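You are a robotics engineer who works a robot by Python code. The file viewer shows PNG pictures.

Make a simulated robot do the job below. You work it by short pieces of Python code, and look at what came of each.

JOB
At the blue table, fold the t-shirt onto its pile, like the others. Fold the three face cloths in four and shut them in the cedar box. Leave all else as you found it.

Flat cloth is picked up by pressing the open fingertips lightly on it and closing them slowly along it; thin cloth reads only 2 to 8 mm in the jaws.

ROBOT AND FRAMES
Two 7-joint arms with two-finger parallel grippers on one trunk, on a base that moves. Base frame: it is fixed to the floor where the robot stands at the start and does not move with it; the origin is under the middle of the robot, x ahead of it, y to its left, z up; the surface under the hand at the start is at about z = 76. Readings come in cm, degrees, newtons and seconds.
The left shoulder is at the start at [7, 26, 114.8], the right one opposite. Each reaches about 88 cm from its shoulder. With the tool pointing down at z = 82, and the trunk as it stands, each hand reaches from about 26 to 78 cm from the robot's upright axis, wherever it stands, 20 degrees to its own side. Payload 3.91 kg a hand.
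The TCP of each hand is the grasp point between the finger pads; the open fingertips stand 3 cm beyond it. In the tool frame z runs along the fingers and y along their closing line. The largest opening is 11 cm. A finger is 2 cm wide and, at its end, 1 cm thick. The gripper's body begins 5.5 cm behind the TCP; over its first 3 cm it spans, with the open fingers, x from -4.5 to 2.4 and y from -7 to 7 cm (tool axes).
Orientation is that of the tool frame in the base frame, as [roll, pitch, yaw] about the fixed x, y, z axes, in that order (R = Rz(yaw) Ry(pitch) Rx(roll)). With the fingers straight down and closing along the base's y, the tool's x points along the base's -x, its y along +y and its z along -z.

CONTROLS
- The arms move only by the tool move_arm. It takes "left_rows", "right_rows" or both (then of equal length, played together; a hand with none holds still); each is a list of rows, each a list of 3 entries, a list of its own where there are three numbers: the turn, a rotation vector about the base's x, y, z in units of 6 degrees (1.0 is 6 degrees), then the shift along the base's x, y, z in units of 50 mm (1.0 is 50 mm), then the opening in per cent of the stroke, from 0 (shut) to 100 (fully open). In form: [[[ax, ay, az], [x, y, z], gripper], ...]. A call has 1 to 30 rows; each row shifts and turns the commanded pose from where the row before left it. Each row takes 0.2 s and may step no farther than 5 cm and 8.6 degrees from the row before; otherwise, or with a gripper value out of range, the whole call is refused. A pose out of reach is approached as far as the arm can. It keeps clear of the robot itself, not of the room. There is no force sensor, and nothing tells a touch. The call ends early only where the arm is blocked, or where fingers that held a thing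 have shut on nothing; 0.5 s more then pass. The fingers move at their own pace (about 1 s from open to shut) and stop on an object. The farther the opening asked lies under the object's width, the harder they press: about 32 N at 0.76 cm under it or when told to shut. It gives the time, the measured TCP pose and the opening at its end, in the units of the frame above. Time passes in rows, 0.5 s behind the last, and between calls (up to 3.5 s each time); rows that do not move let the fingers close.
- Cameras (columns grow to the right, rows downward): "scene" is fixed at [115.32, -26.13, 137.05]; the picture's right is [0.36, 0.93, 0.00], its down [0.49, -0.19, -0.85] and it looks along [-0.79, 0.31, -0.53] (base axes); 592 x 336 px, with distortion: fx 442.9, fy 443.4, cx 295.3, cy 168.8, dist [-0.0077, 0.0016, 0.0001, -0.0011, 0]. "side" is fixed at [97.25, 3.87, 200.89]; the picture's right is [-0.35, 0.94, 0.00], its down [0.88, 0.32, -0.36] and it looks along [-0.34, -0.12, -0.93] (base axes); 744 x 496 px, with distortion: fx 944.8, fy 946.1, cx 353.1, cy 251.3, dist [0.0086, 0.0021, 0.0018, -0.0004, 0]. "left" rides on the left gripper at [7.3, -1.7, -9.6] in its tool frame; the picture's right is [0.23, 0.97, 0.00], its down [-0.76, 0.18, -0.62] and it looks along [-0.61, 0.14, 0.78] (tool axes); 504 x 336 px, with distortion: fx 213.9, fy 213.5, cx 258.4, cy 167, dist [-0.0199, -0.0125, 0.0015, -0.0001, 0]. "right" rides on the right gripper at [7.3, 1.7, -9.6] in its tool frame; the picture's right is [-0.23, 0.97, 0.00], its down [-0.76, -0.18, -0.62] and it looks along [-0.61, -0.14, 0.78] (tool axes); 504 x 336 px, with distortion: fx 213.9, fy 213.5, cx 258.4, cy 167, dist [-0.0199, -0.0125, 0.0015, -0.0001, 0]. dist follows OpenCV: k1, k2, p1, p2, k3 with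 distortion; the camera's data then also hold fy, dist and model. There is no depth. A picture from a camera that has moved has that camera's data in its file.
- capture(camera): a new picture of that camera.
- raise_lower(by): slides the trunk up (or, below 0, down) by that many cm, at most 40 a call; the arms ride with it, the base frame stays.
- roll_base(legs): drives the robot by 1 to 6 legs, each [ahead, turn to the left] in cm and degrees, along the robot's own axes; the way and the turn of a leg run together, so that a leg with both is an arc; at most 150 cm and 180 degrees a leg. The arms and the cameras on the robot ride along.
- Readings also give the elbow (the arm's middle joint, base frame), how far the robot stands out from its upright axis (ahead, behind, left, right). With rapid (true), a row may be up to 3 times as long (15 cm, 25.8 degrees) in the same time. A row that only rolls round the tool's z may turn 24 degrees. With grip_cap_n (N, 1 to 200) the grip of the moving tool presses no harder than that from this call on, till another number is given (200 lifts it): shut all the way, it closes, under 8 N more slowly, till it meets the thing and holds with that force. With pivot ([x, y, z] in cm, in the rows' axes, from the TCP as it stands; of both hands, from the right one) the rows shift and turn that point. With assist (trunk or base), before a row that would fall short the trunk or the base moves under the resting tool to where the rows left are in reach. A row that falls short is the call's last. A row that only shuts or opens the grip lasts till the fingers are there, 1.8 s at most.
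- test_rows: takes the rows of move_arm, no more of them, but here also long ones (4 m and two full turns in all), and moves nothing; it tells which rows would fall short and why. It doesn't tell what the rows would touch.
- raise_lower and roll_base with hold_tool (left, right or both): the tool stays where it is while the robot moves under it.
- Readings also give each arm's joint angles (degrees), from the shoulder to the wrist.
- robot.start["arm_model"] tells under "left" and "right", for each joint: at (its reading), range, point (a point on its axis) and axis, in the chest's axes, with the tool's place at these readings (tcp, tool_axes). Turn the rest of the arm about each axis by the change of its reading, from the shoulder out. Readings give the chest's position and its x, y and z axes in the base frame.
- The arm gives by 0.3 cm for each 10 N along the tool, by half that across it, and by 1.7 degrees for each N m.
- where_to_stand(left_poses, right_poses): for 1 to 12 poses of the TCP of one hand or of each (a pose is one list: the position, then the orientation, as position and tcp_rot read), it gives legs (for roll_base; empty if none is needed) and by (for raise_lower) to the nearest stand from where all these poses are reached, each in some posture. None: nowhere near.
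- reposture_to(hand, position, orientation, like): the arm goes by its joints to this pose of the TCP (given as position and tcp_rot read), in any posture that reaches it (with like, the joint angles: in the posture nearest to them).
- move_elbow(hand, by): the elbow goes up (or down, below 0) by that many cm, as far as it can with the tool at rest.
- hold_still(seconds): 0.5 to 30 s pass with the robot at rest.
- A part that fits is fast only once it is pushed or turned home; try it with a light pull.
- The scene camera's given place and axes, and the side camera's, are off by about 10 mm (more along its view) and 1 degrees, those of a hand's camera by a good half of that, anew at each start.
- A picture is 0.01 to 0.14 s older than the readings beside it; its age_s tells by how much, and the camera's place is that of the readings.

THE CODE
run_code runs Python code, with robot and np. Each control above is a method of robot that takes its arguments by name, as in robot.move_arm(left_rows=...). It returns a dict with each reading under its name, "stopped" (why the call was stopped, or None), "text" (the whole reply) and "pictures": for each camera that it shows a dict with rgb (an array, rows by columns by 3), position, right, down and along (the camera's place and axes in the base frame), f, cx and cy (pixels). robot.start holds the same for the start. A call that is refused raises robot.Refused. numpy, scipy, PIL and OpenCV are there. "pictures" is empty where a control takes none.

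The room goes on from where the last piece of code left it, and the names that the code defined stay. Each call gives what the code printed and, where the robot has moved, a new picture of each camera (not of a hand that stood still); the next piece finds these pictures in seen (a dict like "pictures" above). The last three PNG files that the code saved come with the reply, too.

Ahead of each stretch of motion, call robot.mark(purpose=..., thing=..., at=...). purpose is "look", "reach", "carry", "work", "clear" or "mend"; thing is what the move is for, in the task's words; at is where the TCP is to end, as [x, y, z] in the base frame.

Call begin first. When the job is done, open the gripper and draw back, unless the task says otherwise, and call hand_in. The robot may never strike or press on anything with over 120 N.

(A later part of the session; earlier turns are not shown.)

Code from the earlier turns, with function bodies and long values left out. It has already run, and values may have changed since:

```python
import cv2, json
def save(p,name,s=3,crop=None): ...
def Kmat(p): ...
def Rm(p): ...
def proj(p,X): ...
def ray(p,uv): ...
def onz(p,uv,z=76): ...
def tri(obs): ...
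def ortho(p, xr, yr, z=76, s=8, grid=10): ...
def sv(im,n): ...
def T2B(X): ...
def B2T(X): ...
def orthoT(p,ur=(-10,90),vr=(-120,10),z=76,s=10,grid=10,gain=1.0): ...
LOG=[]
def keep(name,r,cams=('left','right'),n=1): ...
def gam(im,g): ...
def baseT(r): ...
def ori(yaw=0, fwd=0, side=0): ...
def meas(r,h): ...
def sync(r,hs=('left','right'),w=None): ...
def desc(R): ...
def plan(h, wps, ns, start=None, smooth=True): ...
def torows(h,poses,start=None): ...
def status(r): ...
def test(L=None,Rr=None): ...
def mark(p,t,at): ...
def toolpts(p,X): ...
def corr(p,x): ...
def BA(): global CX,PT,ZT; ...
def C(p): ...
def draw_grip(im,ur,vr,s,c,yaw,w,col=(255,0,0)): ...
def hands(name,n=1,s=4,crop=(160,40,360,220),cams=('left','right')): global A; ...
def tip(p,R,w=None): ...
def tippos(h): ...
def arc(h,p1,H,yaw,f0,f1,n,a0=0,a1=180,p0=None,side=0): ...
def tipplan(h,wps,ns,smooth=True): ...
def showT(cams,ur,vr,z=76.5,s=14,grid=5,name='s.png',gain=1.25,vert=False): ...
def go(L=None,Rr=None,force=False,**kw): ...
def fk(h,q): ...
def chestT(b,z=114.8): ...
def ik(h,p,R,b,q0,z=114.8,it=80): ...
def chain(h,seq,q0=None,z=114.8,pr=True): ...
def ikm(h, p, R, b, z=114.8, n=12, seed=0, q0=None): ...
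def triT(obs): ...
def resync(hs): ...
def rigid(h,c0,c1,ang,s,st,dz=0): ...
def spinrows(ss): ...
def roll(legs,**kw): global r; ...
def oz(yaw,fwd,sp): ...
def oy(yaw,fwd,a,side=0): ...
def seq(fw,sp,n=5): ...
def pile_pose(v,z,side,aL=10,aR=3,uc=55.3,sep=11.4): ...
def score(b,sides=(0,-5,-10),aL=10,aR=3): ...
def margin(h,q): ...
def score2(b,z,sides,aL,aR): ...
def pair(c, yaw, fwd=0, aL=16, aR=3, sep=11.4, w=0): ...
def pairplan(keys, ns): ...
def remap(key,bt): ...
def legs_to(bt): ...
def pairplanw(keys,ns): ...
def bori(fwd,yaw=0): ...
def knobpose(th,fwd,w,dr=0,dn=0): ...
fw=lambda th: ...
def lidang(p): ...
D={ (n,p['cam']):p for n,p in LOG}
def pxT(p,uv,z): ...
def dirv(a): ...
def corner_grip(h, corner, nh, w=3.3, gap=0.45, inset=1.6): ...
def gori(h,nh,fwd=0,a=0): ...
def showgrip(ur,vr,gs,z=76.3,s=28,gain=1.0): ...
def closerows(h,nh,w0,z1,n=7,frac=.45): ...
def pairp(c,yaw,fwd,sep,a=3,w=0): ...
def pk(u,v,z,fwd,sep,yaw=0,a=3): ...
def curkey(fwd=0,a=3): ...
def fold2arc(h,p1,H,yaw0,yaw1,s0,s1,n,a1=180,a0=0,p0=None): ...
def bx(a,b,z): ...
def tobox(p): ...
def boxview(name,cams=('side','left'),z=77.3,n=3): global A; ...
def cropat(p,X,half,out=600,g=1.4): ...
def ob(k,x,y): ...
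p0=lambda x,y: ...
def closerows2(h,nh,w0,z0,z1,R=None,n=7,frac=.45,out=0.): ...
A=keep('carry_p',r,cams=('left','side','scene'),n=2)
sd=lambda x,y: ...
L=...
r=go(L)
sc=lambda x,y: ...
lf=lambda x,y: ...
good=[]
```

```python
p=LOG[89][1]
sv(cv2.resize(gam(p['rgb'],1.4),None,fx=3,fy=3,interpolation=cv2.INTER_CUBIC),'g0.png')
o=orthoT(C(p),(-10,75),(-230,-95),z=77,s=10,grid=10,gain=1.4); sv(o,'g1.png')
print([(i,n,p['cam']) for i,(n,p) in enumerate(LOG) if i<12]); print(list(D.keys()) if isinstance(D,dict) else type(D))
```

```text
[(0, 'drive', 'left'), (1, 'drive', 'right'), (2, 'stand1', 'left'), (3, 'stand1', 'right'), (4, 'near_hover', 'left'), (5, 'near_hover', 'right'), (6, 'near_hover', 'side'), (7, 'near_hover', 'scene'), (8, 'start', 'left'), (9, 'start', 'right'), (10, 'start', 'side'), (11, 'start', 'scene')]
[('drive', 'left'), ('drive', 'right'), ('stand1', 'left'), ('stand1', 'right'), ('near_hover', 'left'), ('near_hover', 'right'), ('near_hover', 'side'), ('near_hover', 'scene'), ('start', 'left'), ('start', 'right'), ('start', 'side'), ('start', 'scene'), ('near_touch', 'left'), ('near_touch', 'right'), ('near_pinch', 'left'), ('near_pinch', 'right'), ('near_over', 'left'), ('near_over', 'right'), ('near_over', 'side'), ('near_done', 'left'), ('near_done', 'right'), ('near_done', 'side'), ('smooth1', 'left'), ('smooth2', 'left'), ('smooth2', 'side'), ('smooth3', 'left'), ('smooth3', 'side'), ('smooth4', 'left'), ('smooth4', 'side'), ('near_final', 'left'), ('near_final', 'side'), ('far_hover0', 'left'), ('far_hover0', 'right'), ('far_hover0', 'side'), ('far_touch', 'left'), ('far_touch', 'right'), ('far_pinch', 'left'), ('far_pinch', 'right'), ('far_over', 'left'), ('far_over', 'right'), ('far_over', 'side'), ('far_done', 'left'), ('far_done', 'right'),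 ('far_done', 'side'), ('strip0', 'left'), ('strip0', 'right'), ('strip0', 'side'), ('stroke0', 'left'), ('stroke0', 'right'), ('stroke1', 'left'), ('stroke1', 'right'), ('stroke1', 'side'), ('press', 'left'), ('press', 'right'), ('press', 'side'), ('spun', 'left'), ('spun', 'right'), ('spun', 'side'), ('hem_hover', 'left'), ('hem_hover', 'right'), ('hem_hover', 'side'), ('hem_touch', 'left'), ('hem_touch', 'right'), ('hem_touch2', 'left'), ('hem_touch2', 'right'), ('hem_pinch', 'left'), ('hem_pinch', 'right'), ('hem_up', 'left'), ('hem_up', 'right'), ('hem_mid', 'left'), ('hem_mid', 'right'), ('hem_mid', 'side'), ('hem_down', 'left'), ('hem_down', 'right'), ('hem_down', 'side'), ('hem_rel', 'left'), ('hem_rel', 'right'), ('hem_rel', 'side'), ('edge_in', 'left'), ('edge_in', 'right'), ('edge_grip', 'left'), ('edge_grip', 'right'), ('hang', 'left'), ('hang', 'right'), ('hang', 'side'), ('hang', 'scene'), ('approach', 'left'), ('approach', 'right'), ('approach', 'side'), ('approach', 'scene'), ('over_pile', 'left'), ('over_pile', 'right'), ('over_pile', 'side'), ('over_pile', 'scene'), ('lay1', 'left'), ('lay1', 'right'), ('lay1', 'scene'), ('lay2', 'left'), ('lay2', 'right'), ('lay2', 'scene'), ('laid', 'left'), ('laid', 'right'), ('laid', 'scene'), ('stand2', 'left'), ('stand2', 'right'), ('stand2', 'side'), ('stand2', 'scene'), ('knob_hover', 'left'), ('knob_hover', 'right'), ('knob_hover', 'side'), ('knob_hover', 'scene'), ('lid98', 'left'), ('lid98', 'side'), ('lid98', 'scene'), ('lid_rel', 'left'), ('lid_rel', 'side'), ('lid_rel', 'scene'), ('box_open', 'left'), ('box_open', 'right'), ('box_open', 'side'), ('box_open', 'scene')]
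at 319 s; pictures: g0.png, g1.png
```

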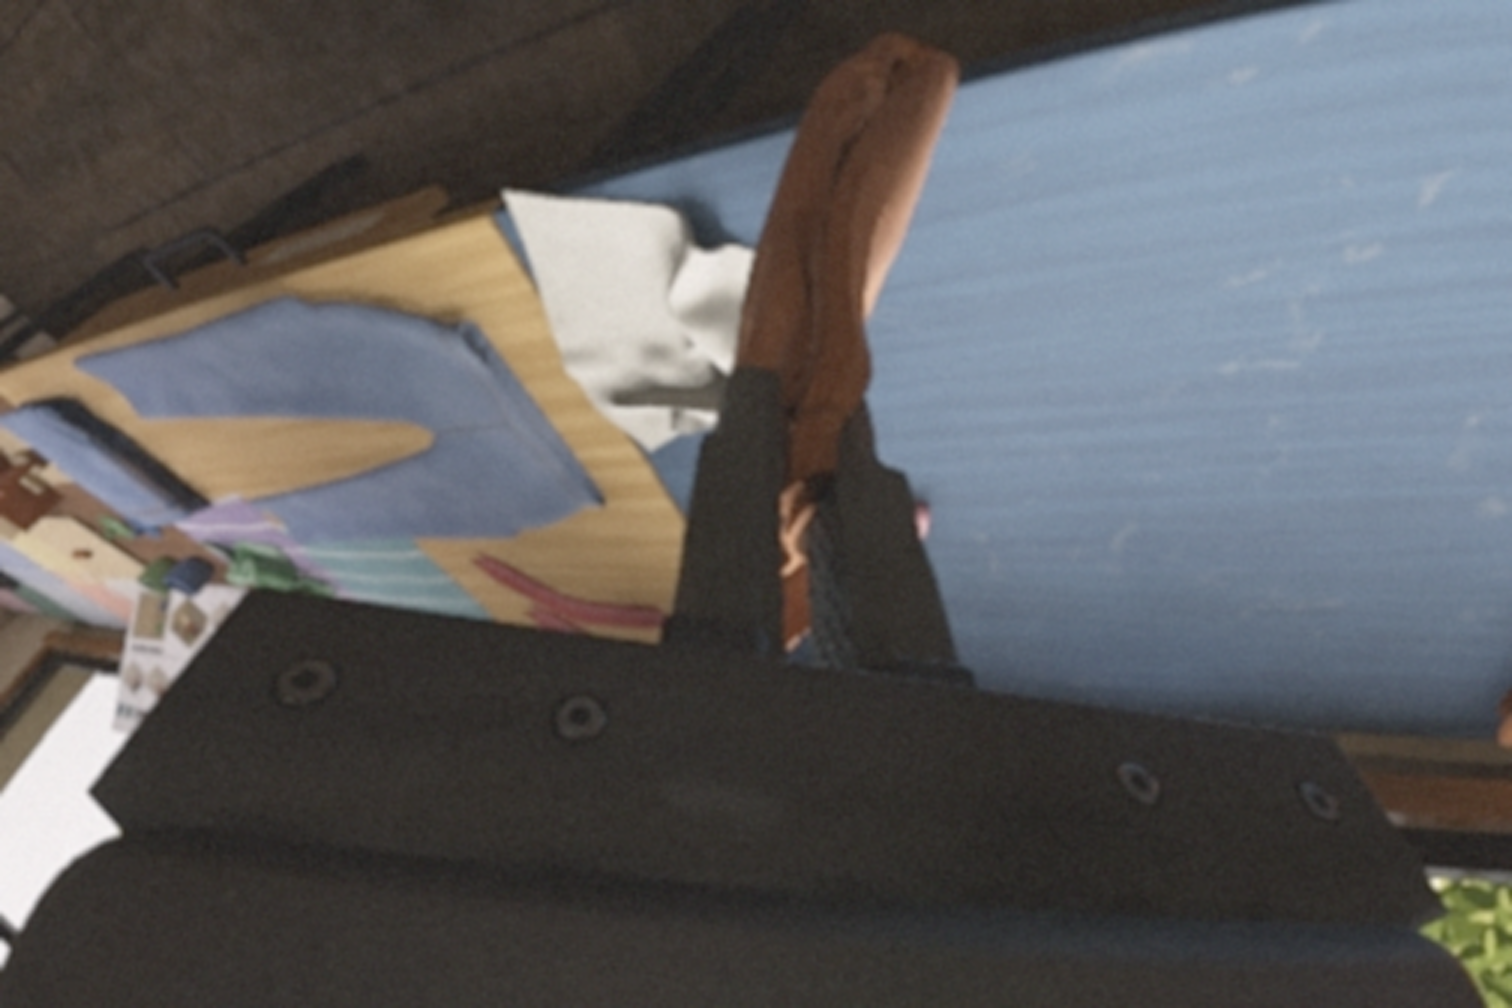

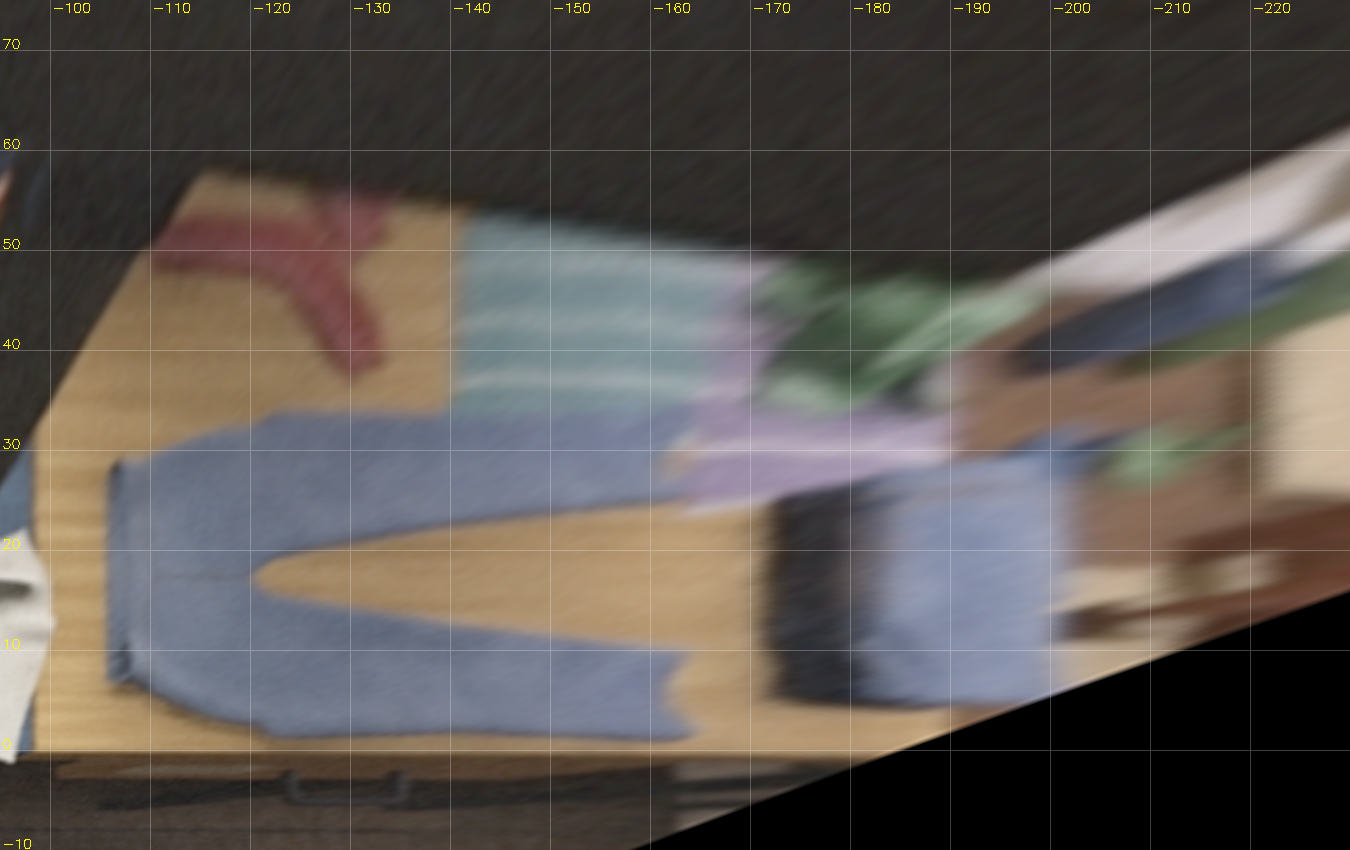

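```python
print(r['stands out'])
mark('reach','green face cloth',(41,-176,83))
roll([[-22,-90]])
A=keep('along1',r,cams=('left','right'),n=3)
sv(np.vstack([cv2.resize(gam(A[c]['rgb'],1.5),None,fx=2.2,fy=2.2,interpolation=cv2.INTER_CUBIC)[:600] for c in('left','right')]),'h.png')
o=np.hstack([orthoT(C(A[c]),(-120,40),(-240,-40),z=0,s=4.4,grid=20,gain=1.8) for c in('left','right')]); sv(o,'fl.png')
```

```text
[53.0, 28.0, 59.0, 59.0]
{'cut short': 'leg 1'} None
t=324.4 stopped=None base=[-33.4 -42.2 -90.6] chestz=113.9
 left [ -3.23 -84.   100.95] ori [-1.104e+02  1.000e-01  2.000e-01] w=3.56  err [0. 0. 0.] 0.0deg  J=[131.8, 45.6, -118.8, 129.9, -74.0, 23.4, 150.5] elbow [ 17. -72. 132.]
 right [-68.23 -89.45  91.99] ori [-0.4 -0.  -0.3] w=3.17  err [0. 0. 0.] 0.0deg  J=[119.7, 45.6, -126.7, 115.6, -68.2, 11.9, 65.6] elbow [-85. -74. 126.]
at 324 s; pictures: scene, right, left, side, h.png, fl.png
```

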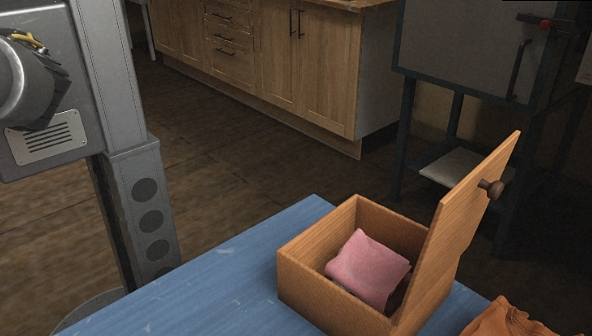

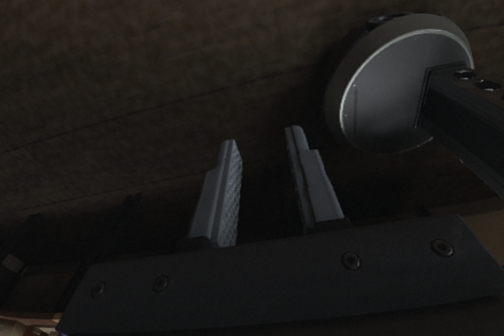

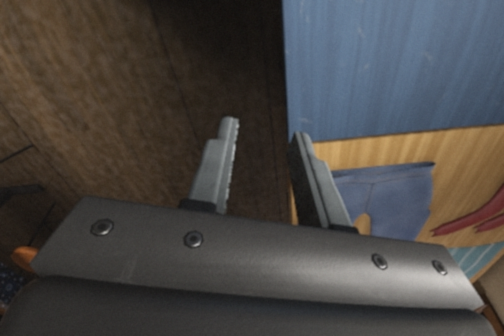

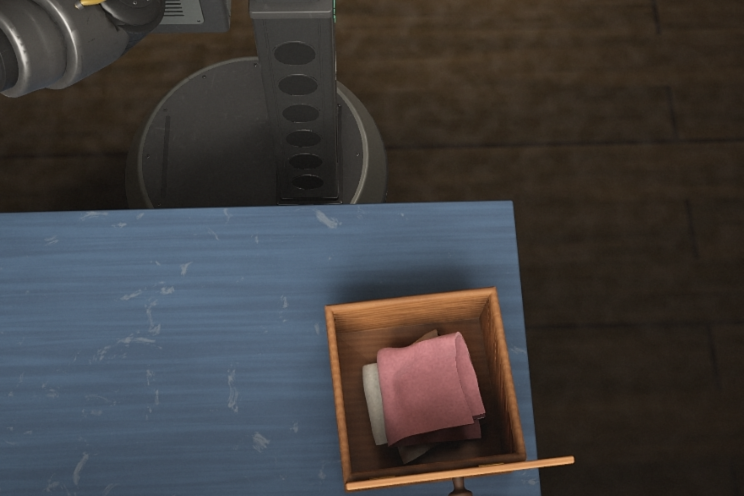

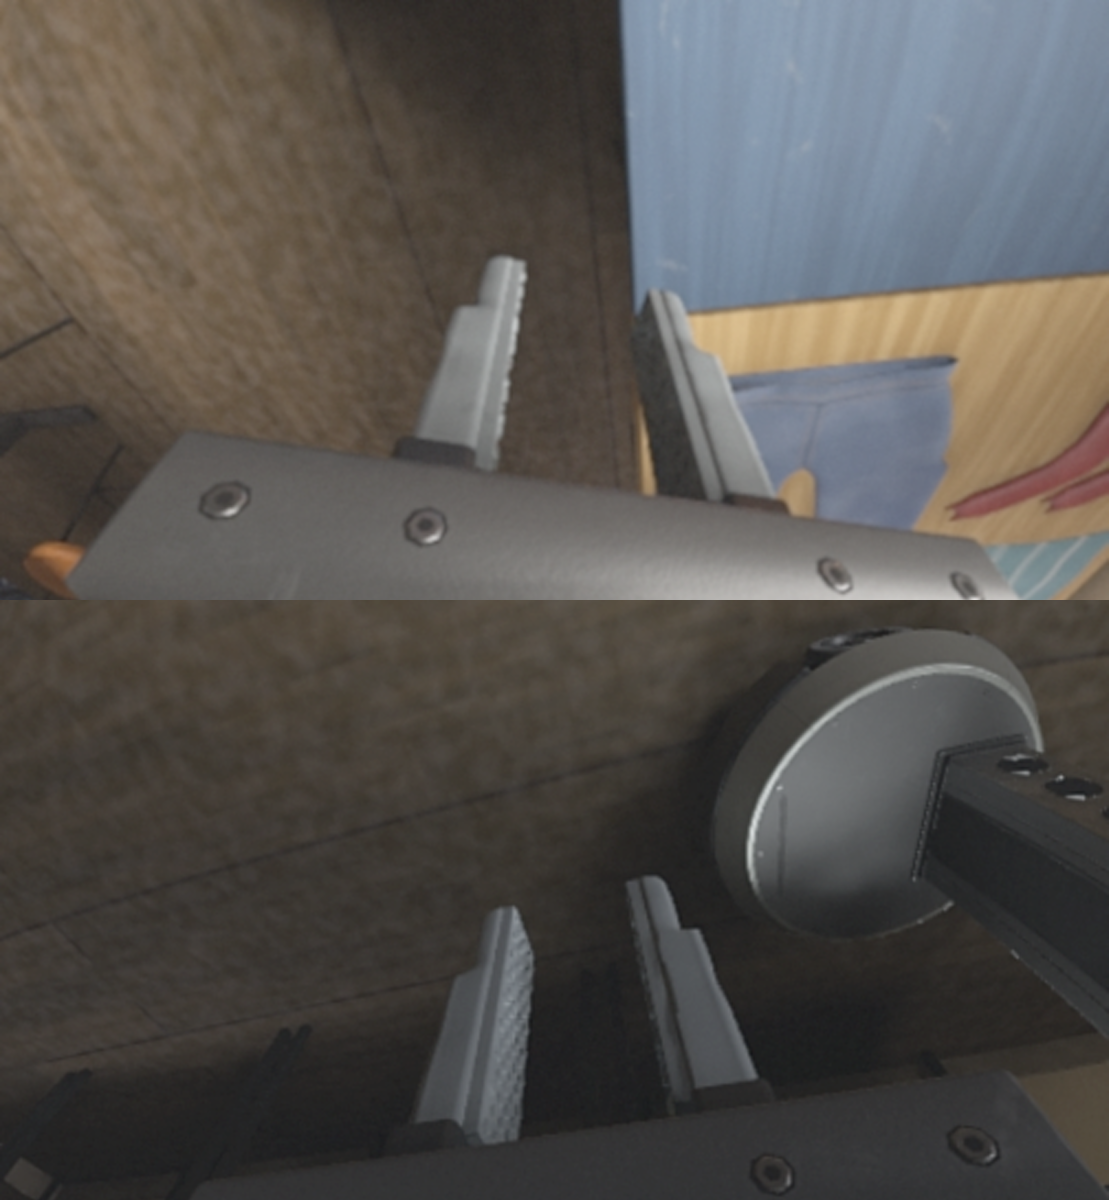

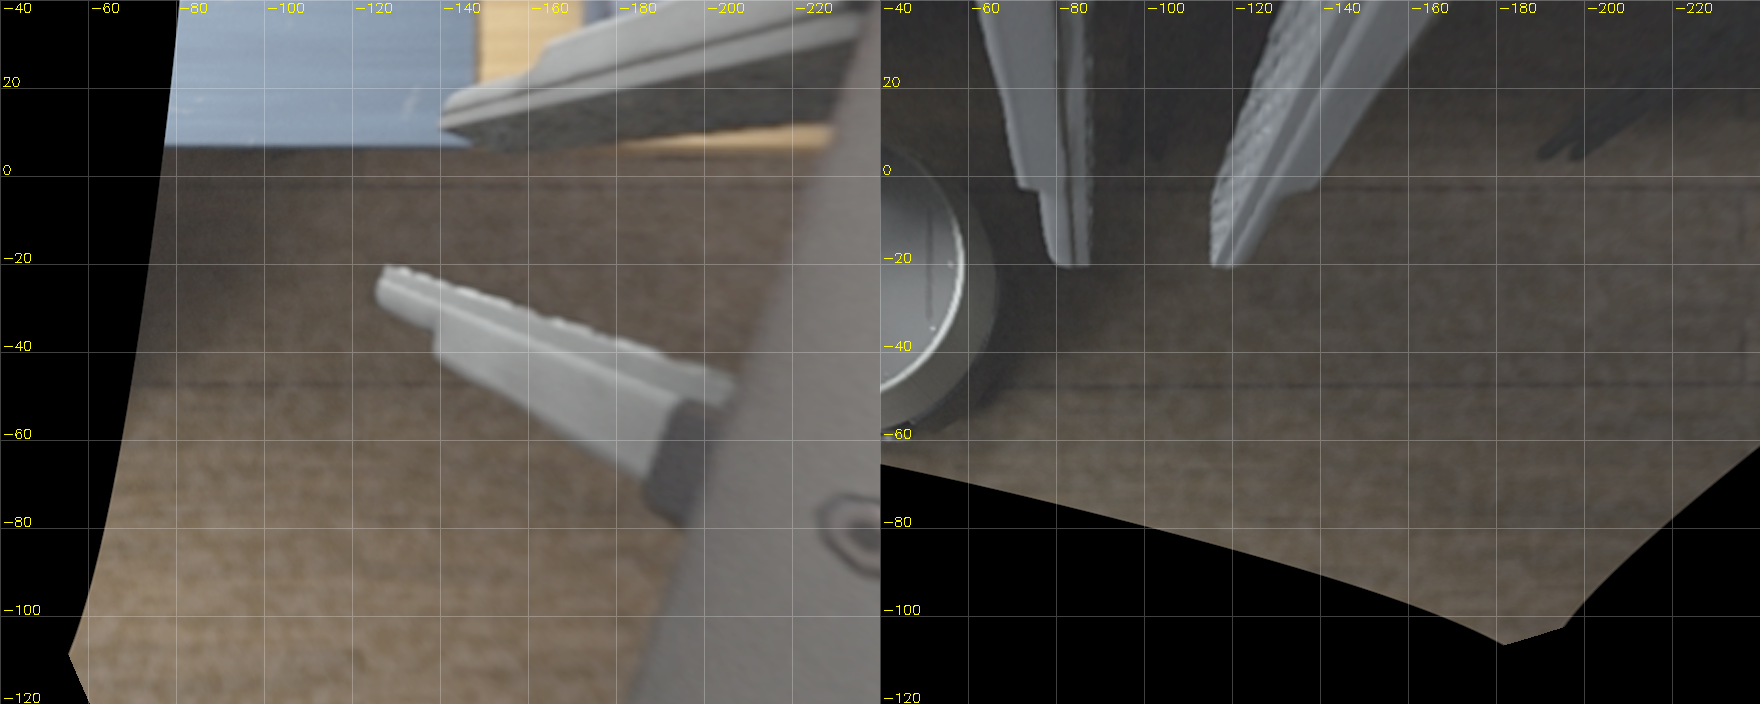

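```python
roll([[68,1],[37,35]])
A=keep('green0',r,cams=('left','right'),n=4)
sv(cv2.resize(gam(A['left']['rgb'],1.2),None,fx=3,fy=3,interpolation=cv2.INTER_CUBIC),'h.png')
o=orthoT(C(A['left']),(15,72),(-205,-135),z=77,s=20,grid=5,gain=1.2); sv(o,'fl.png')
```

```text
t=331.0 stopped=None base=[ -22.6 -144.9  -54.6] chestz=113.9
 left [  26.44 -161.3   100.91] ori [-74.7  -0.1   0.2] w=3.56  err [0. 0. 0.] 0.0deg  J=[131.8, 45.6, -118.8, 129.9, -74.0, 23.4, 150.5] elbow [  36. -140.  132.]
 right [ -23.17 -203.72   92.  ] ori [35.3  0.1 -0.3] w=3.17  err [0. 0. 0.] 0.0deg  J=[119.7, 45.7, -126.6, 115.6, -68.3, 11.9, 65.5] elbow [ -46. -201.  126.]
at 331 s; pictures: scene, right, left, side, h.png, fl.png
```

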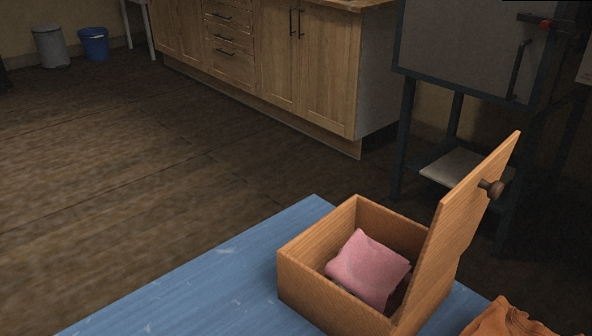

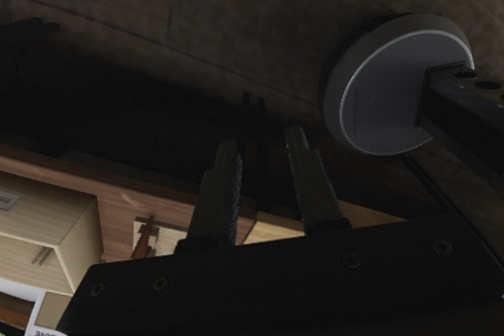

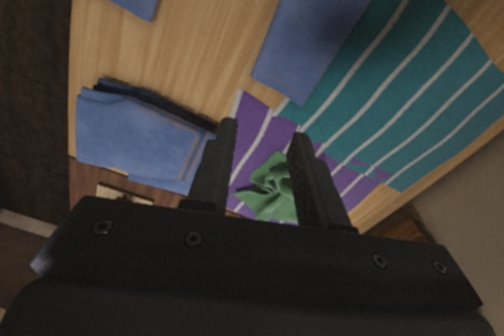

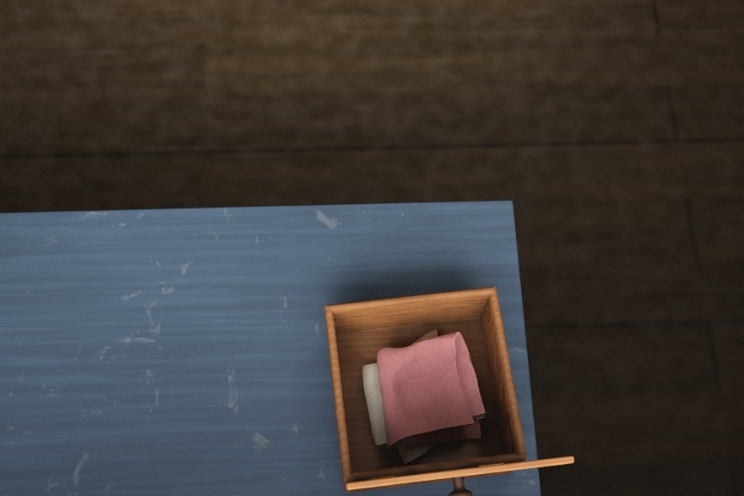

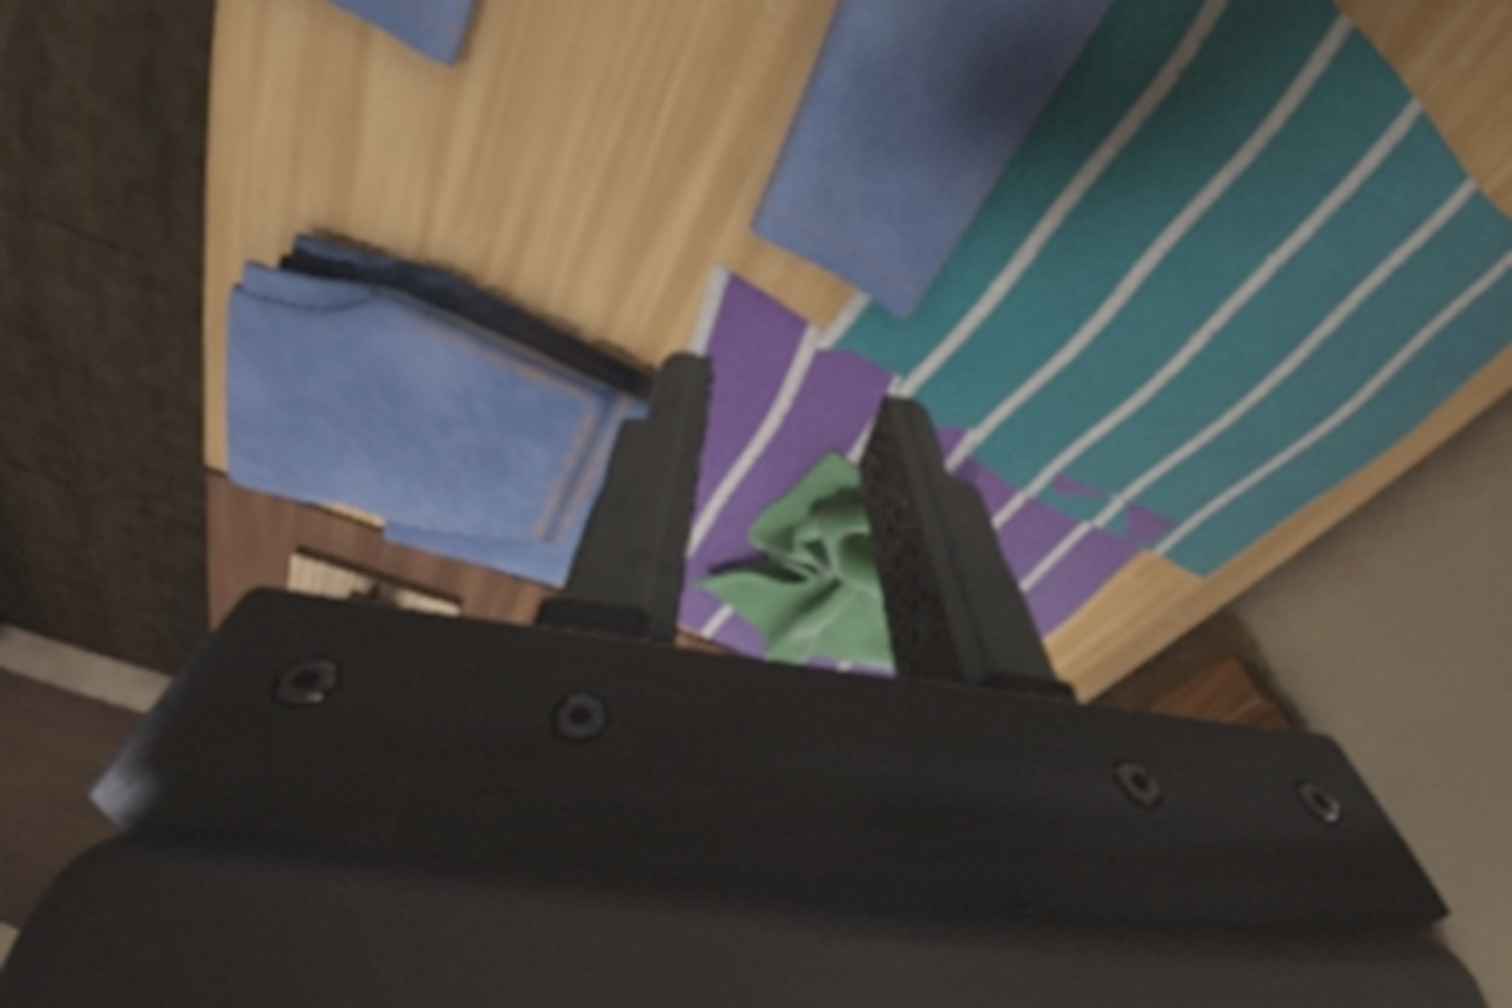

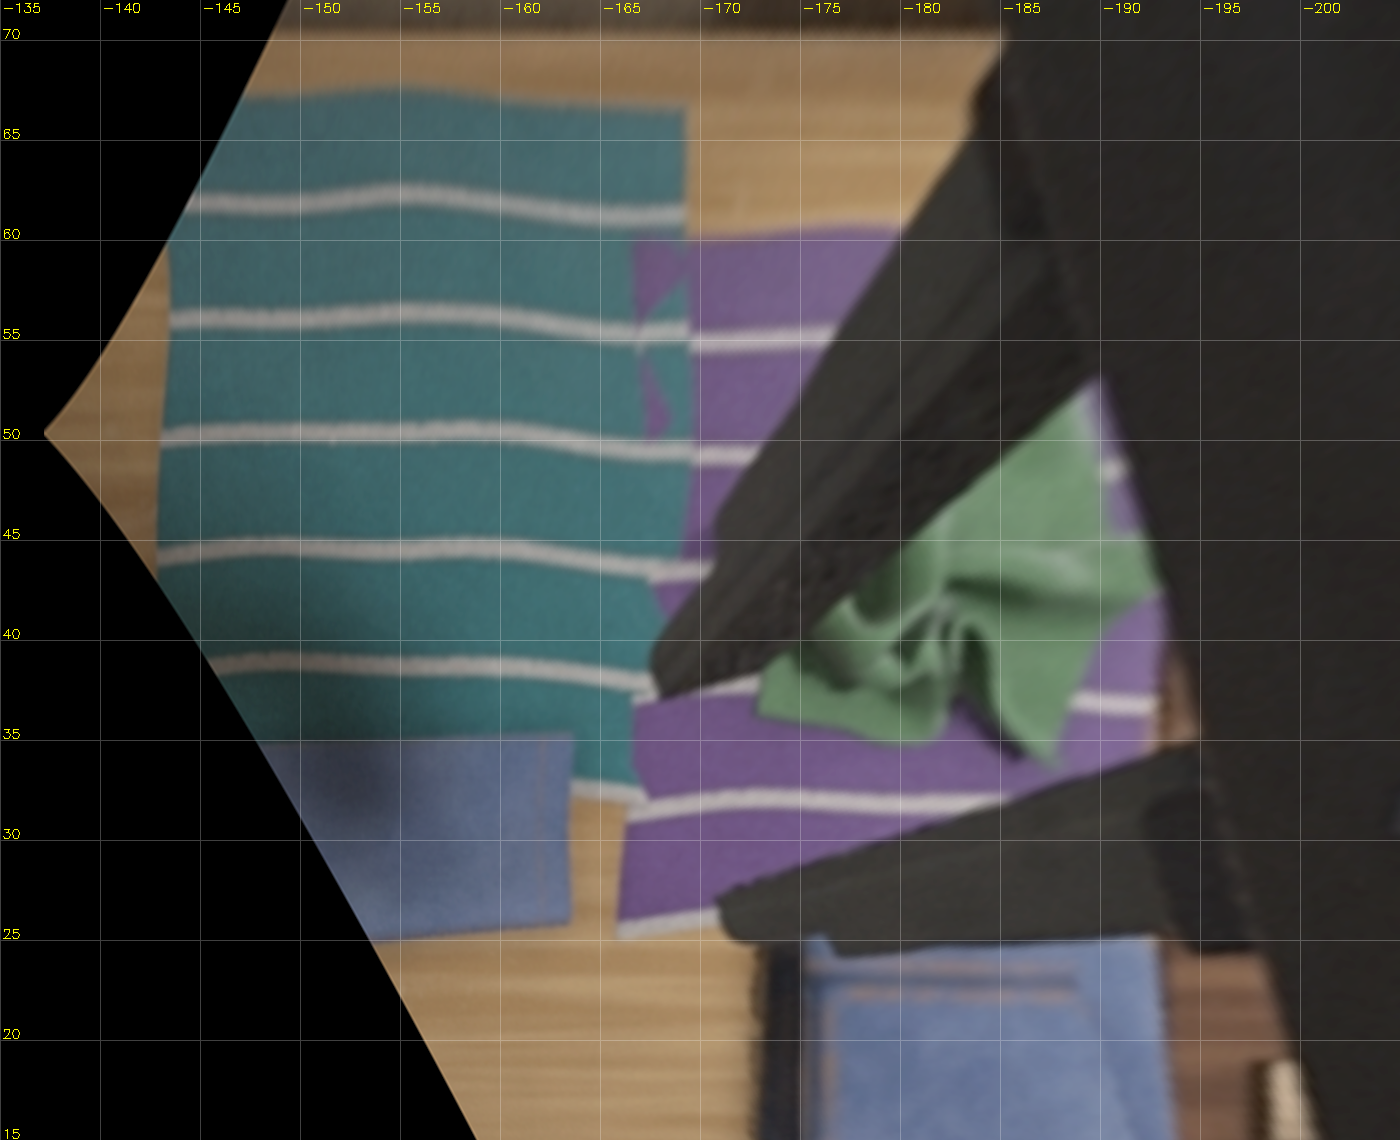

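```python
G0=A
L=tipplan('left',[((40,-180.5,96),ori(-68,0,0),4.0)],[7])
r=go(L)
A=keep('green1',r,cams=('left',),n=6); G1=A
sv(cv2.resize(gam(A['left']['rgb'],1.25),None,fx=3,fy=3,interpolation=cv2.INTER_CUBIC),'h.png')
o=np.hstack([orthoT(C(G['left']),(28,56),(-196,-168),z=77,s=32,grid=2,gain=1.3) for G in (G0,G1)]); sv(o,'fl.png')
```

```text
t=332.9 stopped=None base=[ -22.6 -144.9  -54.6] chestz=113.9
 left [  39.95 -180.38   99.04] ori [-68.2   0.1  -0.1] w=3.87  err [-0.05  0.12  0.04] 0.2deg  J=[116.3, 19.6, -131.3, 63.7, -72.4, 35.8, 117.2] elbow [  31. -157.  128.]
 right [ -23.19 -203.67   92.05] ori [35.4  0.1 -0.3] w=3.17  err [-0.02  0.05  0.05] 0.1deg  J=[119.8, 45.7, -126.6, 115.6, -68.3, 12.0, 65.5] elbow [ -46. -201.  126.] {"left joints allow a turn about the tool's z of": [300.0, -60.0]}
at 333 s; pictures: scene, left, side, h.png, fl.png
```

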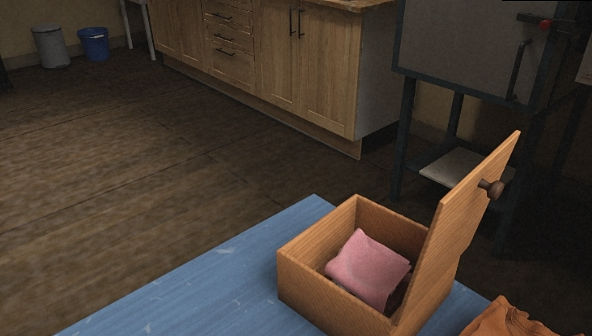

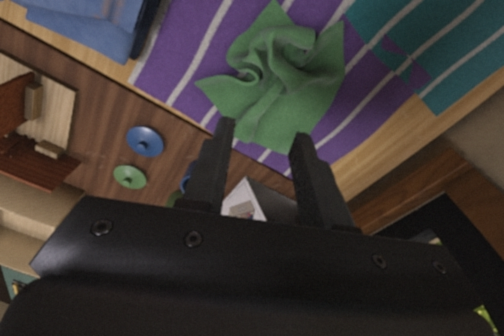

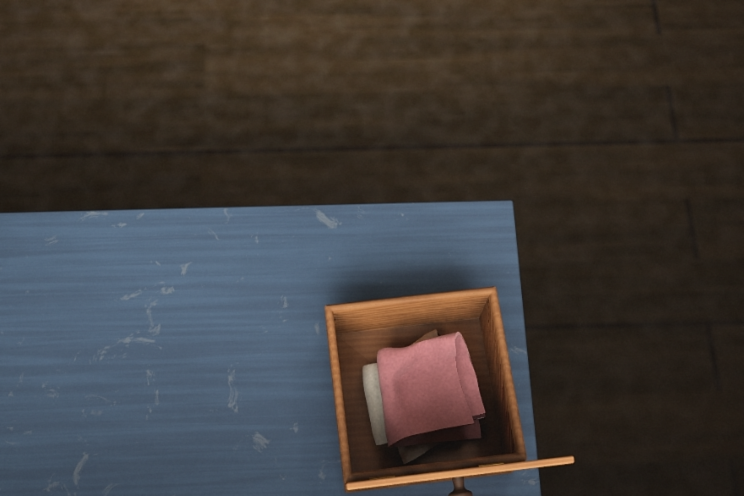

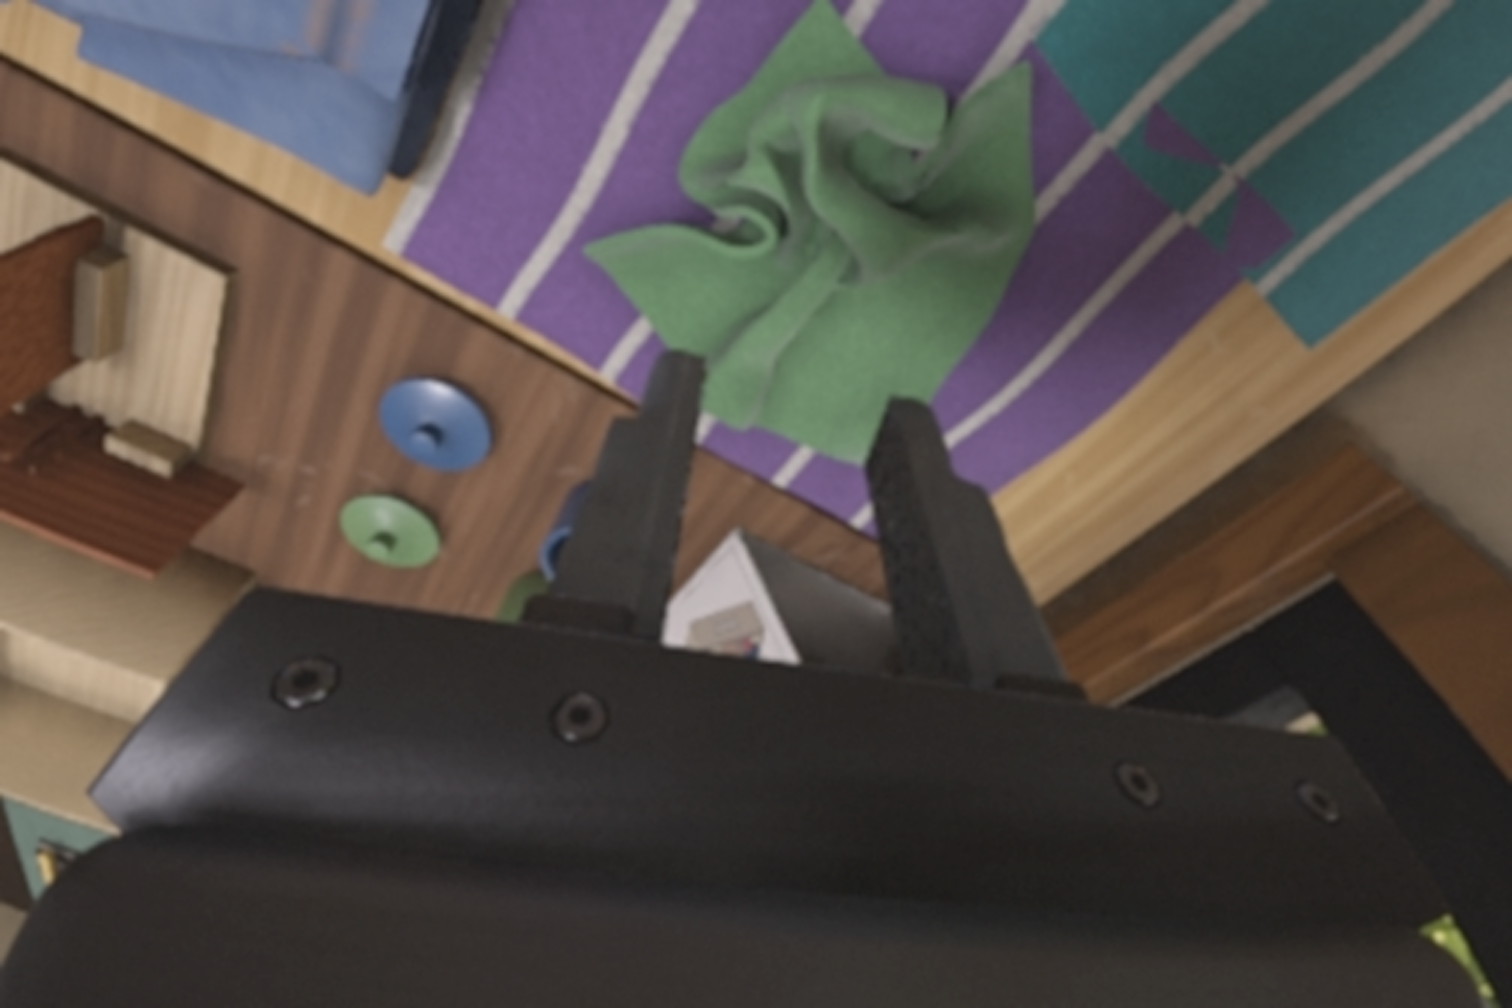

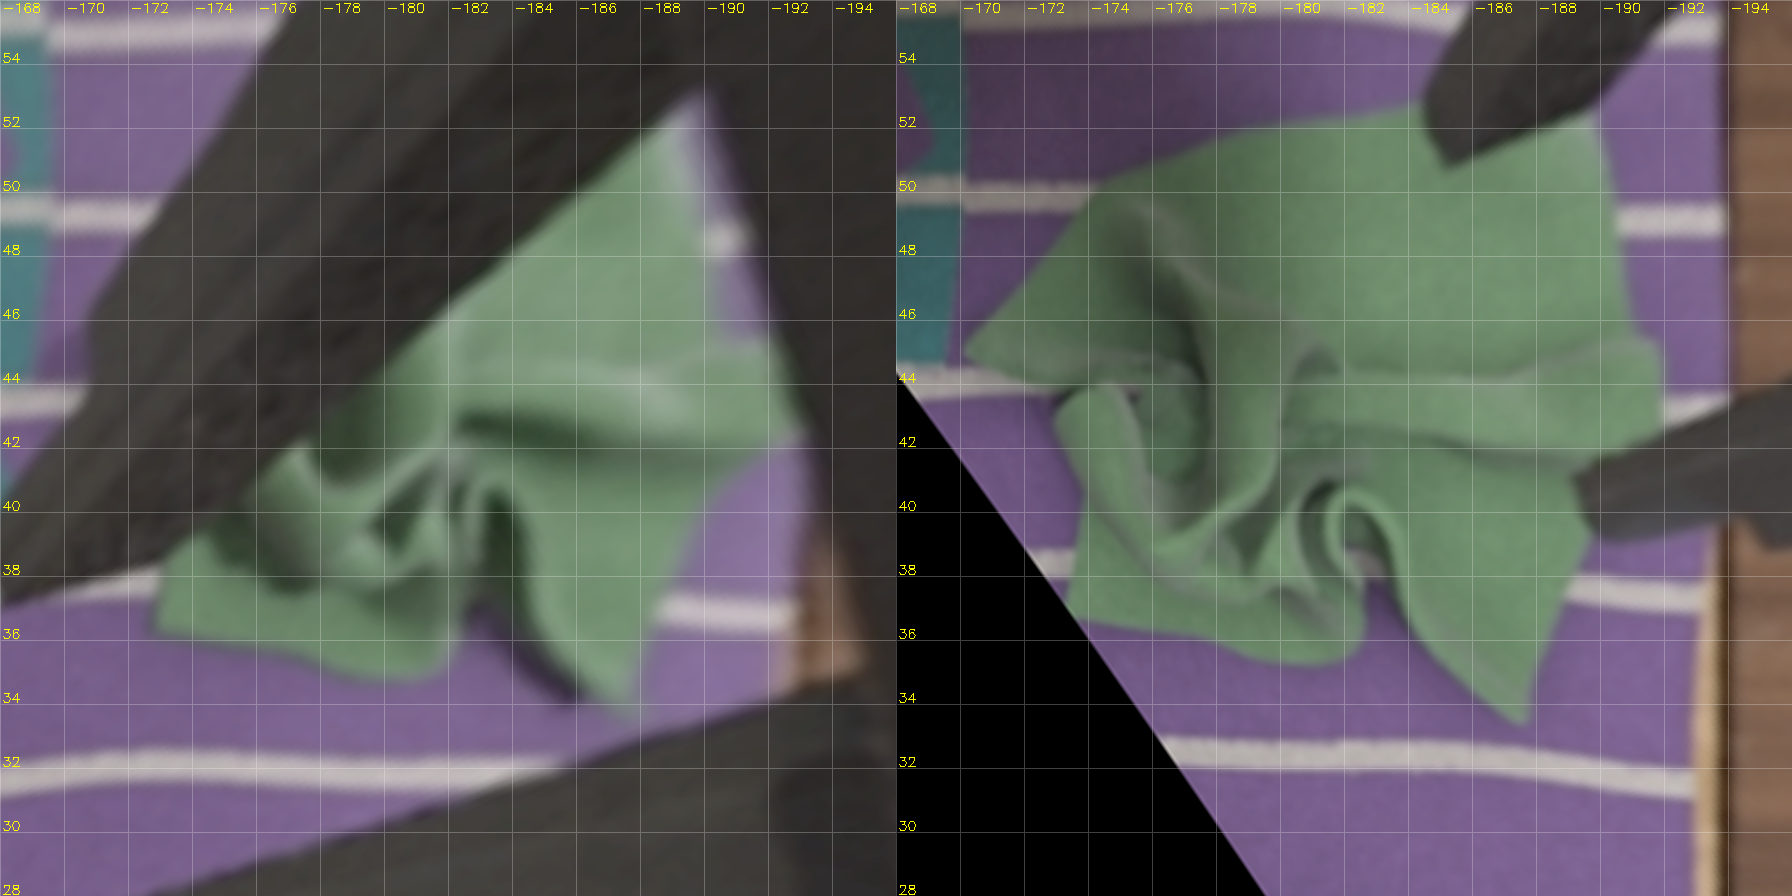

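```python
g0,g1=G0['left'],G1['left']
f3=lambda x,y:((x+.5)/3-.5,(y+.5)/3-.5)
for nm,obs in dict(B=[(g0,f3(697,585)),(g1,f3(583,249))],A=[(g0,f3(835,451)),(g1,f3(824,-5))],ridge=[(g0,f3(772,657)),(g1,f3(705,412))],loop=[(g0,f3(812,568)),(g1,f3(775,235))],jeans=[(g0,f3(565,588)),(g1,f3(372,195))],towel=[(g0,f3(1140,550)),(g1,f3(1245,281))],teal=[(g0,f3(1205,577)),(g1,f3(1310,347))]).items():
    q=triT(obs); print(nm,q[0],np.round([np.linalg.norm(e) for e in q[1]],1))
print('sign',np.round(B2T(onz(C(g1),f3(738,530),76)),1),np.round(B2T(onz(C(g1),f3(890,603),76)),1),np.round(B2T(onz(C(g1),f3(665,610),76)),1))
RB=gori('left',-44,0,0)
print(ikm('left',np.array([35.4,-186.6,79.7]),RB,baseT(r),z=114,q0=np.array(r['left_joint angles']))[0][:2])
a=cv2.resize(gam(g0['rgb'],1.3)[140:235,220:315],None,fx=9,fy=9,interpolation=cv2.INTER_CUBIC); b=cv2.resize(gam(g1['rgb'],1.3)[45:140,185:280],None,fx=9,fy=9,interpolation=cv2.INTER_CUBIC)
sv(np.hstack([a,b]),'z.png')
```

```text
B [  33.6 -187.2   77.7] [0.7 1.1]
A [  36.9 -173.2   76.2] [0.1 0.1]
ridge [  42.6 -191.8   77.5] [0.8 1.2]
loop [  40.4 -181.8   77.4] [0.7 1.1]
jeans [  25.2 -189.4   79.8] [0.4 0.8]
towel [  61.4 -169.9   76.1] [1.2 1.6]
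teal [  68.3 -169.7   75.7] [0.4 0.6]
sign [[  49.6 -199.1   76. ]] [[  62.7 -198.6   76. ]] [[  49.5 -208.8   76. ]]
(np.float64(0.005399882072169341), array([  91.03404113,    8.24418066, -124.28639449,   42.85006279,
        -66.00286655,   25.06234097,   50.30025718]))
at 333 s; pictures: z.png
```

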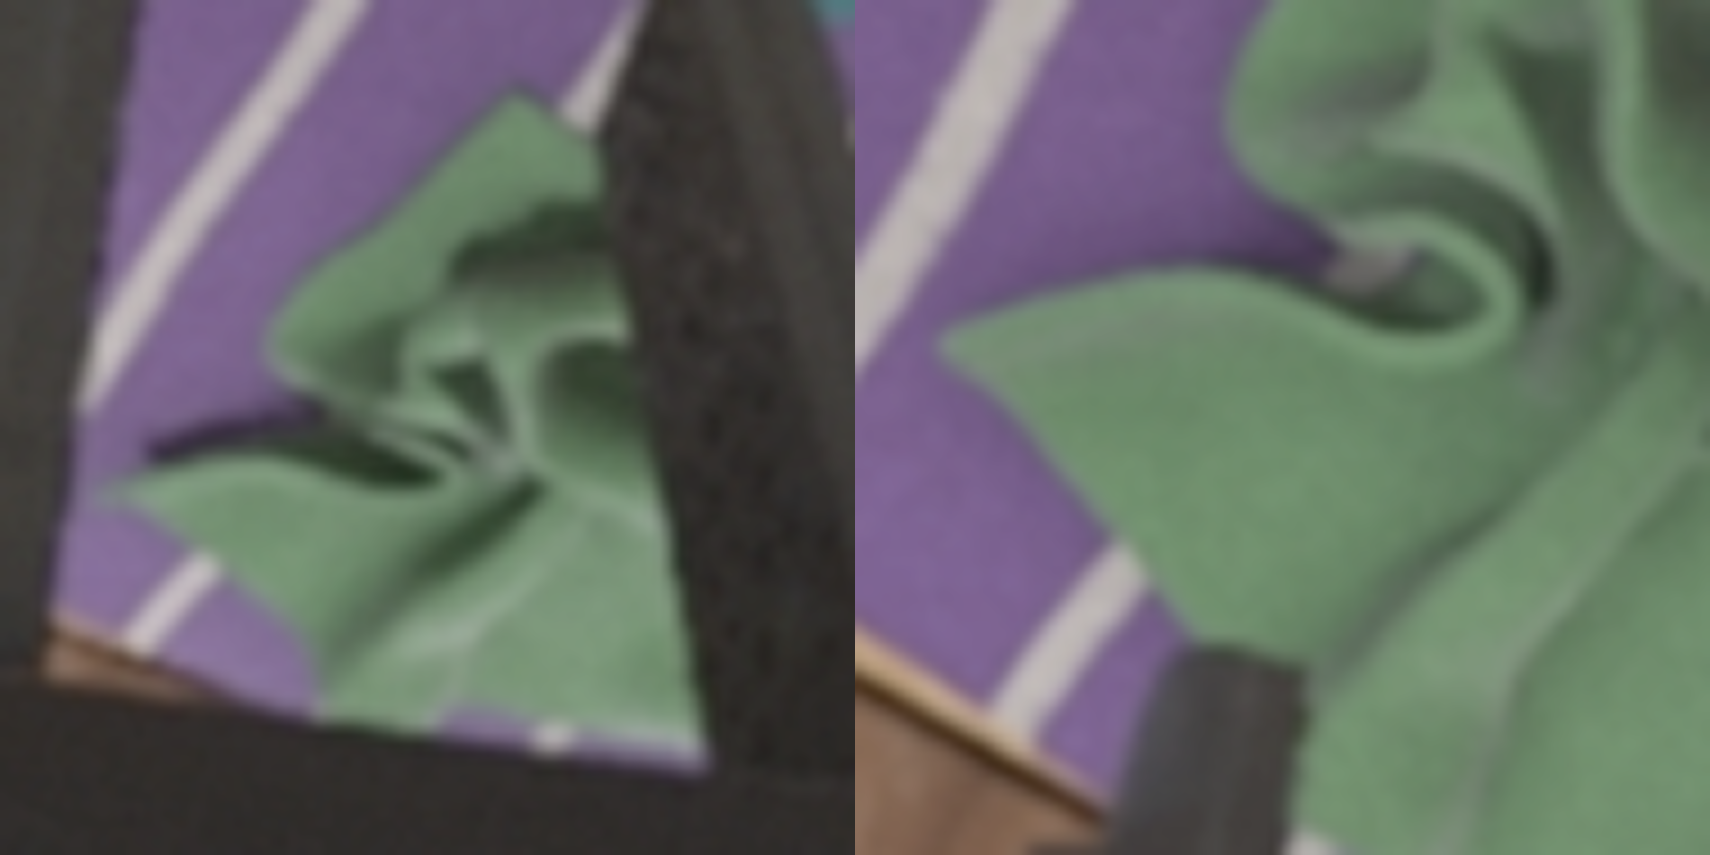

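```python
RB=gori('left',-43,-7,0); eB=np.array([35.15,-185.6,0]); gB=eB+dirv(-43)*(1.8-1.0); gB[2]=76.7
L=tipplan('left',[((36.6,-184.6,88),gori('left',-22,-4,0),3.7),((gB[0],gB[1],81.5),RB,3.6)],[6,4])
r=go(L)
hands('green_hover',n=4,cams=('left',),s=4.5,crop=(160,20,360,220)); G2=A
im=orthoT(C(A['left']),(28,44),(-194,-178),z=77.4,s=50,grid=2,gain=1.3); draw_grip(im,(28,44),(-194,-178),50,gB,-133,3.6)
im1=orthoT(C(g1),(28,44),(-194,-178),z=77.4,s=50,grid=2,gain=1.3); draw_grip(im1,(28,44),(-194,-178),50,gB,-133,3.6)
sv(np.hstack([im,im1]),'s.png'); print(gB)
```

```text
t=335.9 stopped=None base=[ -22.6 -144.9  -54.6] chestz=114.0
 left [  36.02 -186.31   84.54] ori [-132.7   -4.9    4.8] w=3.56  err [0.01 0.09 0.06] 0.4deg  J=[96.5, 3.5, -140.6, 37.9, -65.2, 47.6, 51.3] elbow [  25. -167.  116.]
 right [ -23.19 -203.71   92.01] ori [35.3  0.2 -0.2] w=3.17  err [-0.03  0.01  0.01] 0.1deg  J=[119.7, 45.7, -126.6, 115.6, -68.3, 11.9, 65.5] elbow [ -46. -201.  126.] {"left joints allow a turn about the tool's z of": [230.0, -140.0]}
[  35.73508296 -186.14559869   76.7       ]
at 336 s; pictures: scene, left, side, h.png, s.png
```

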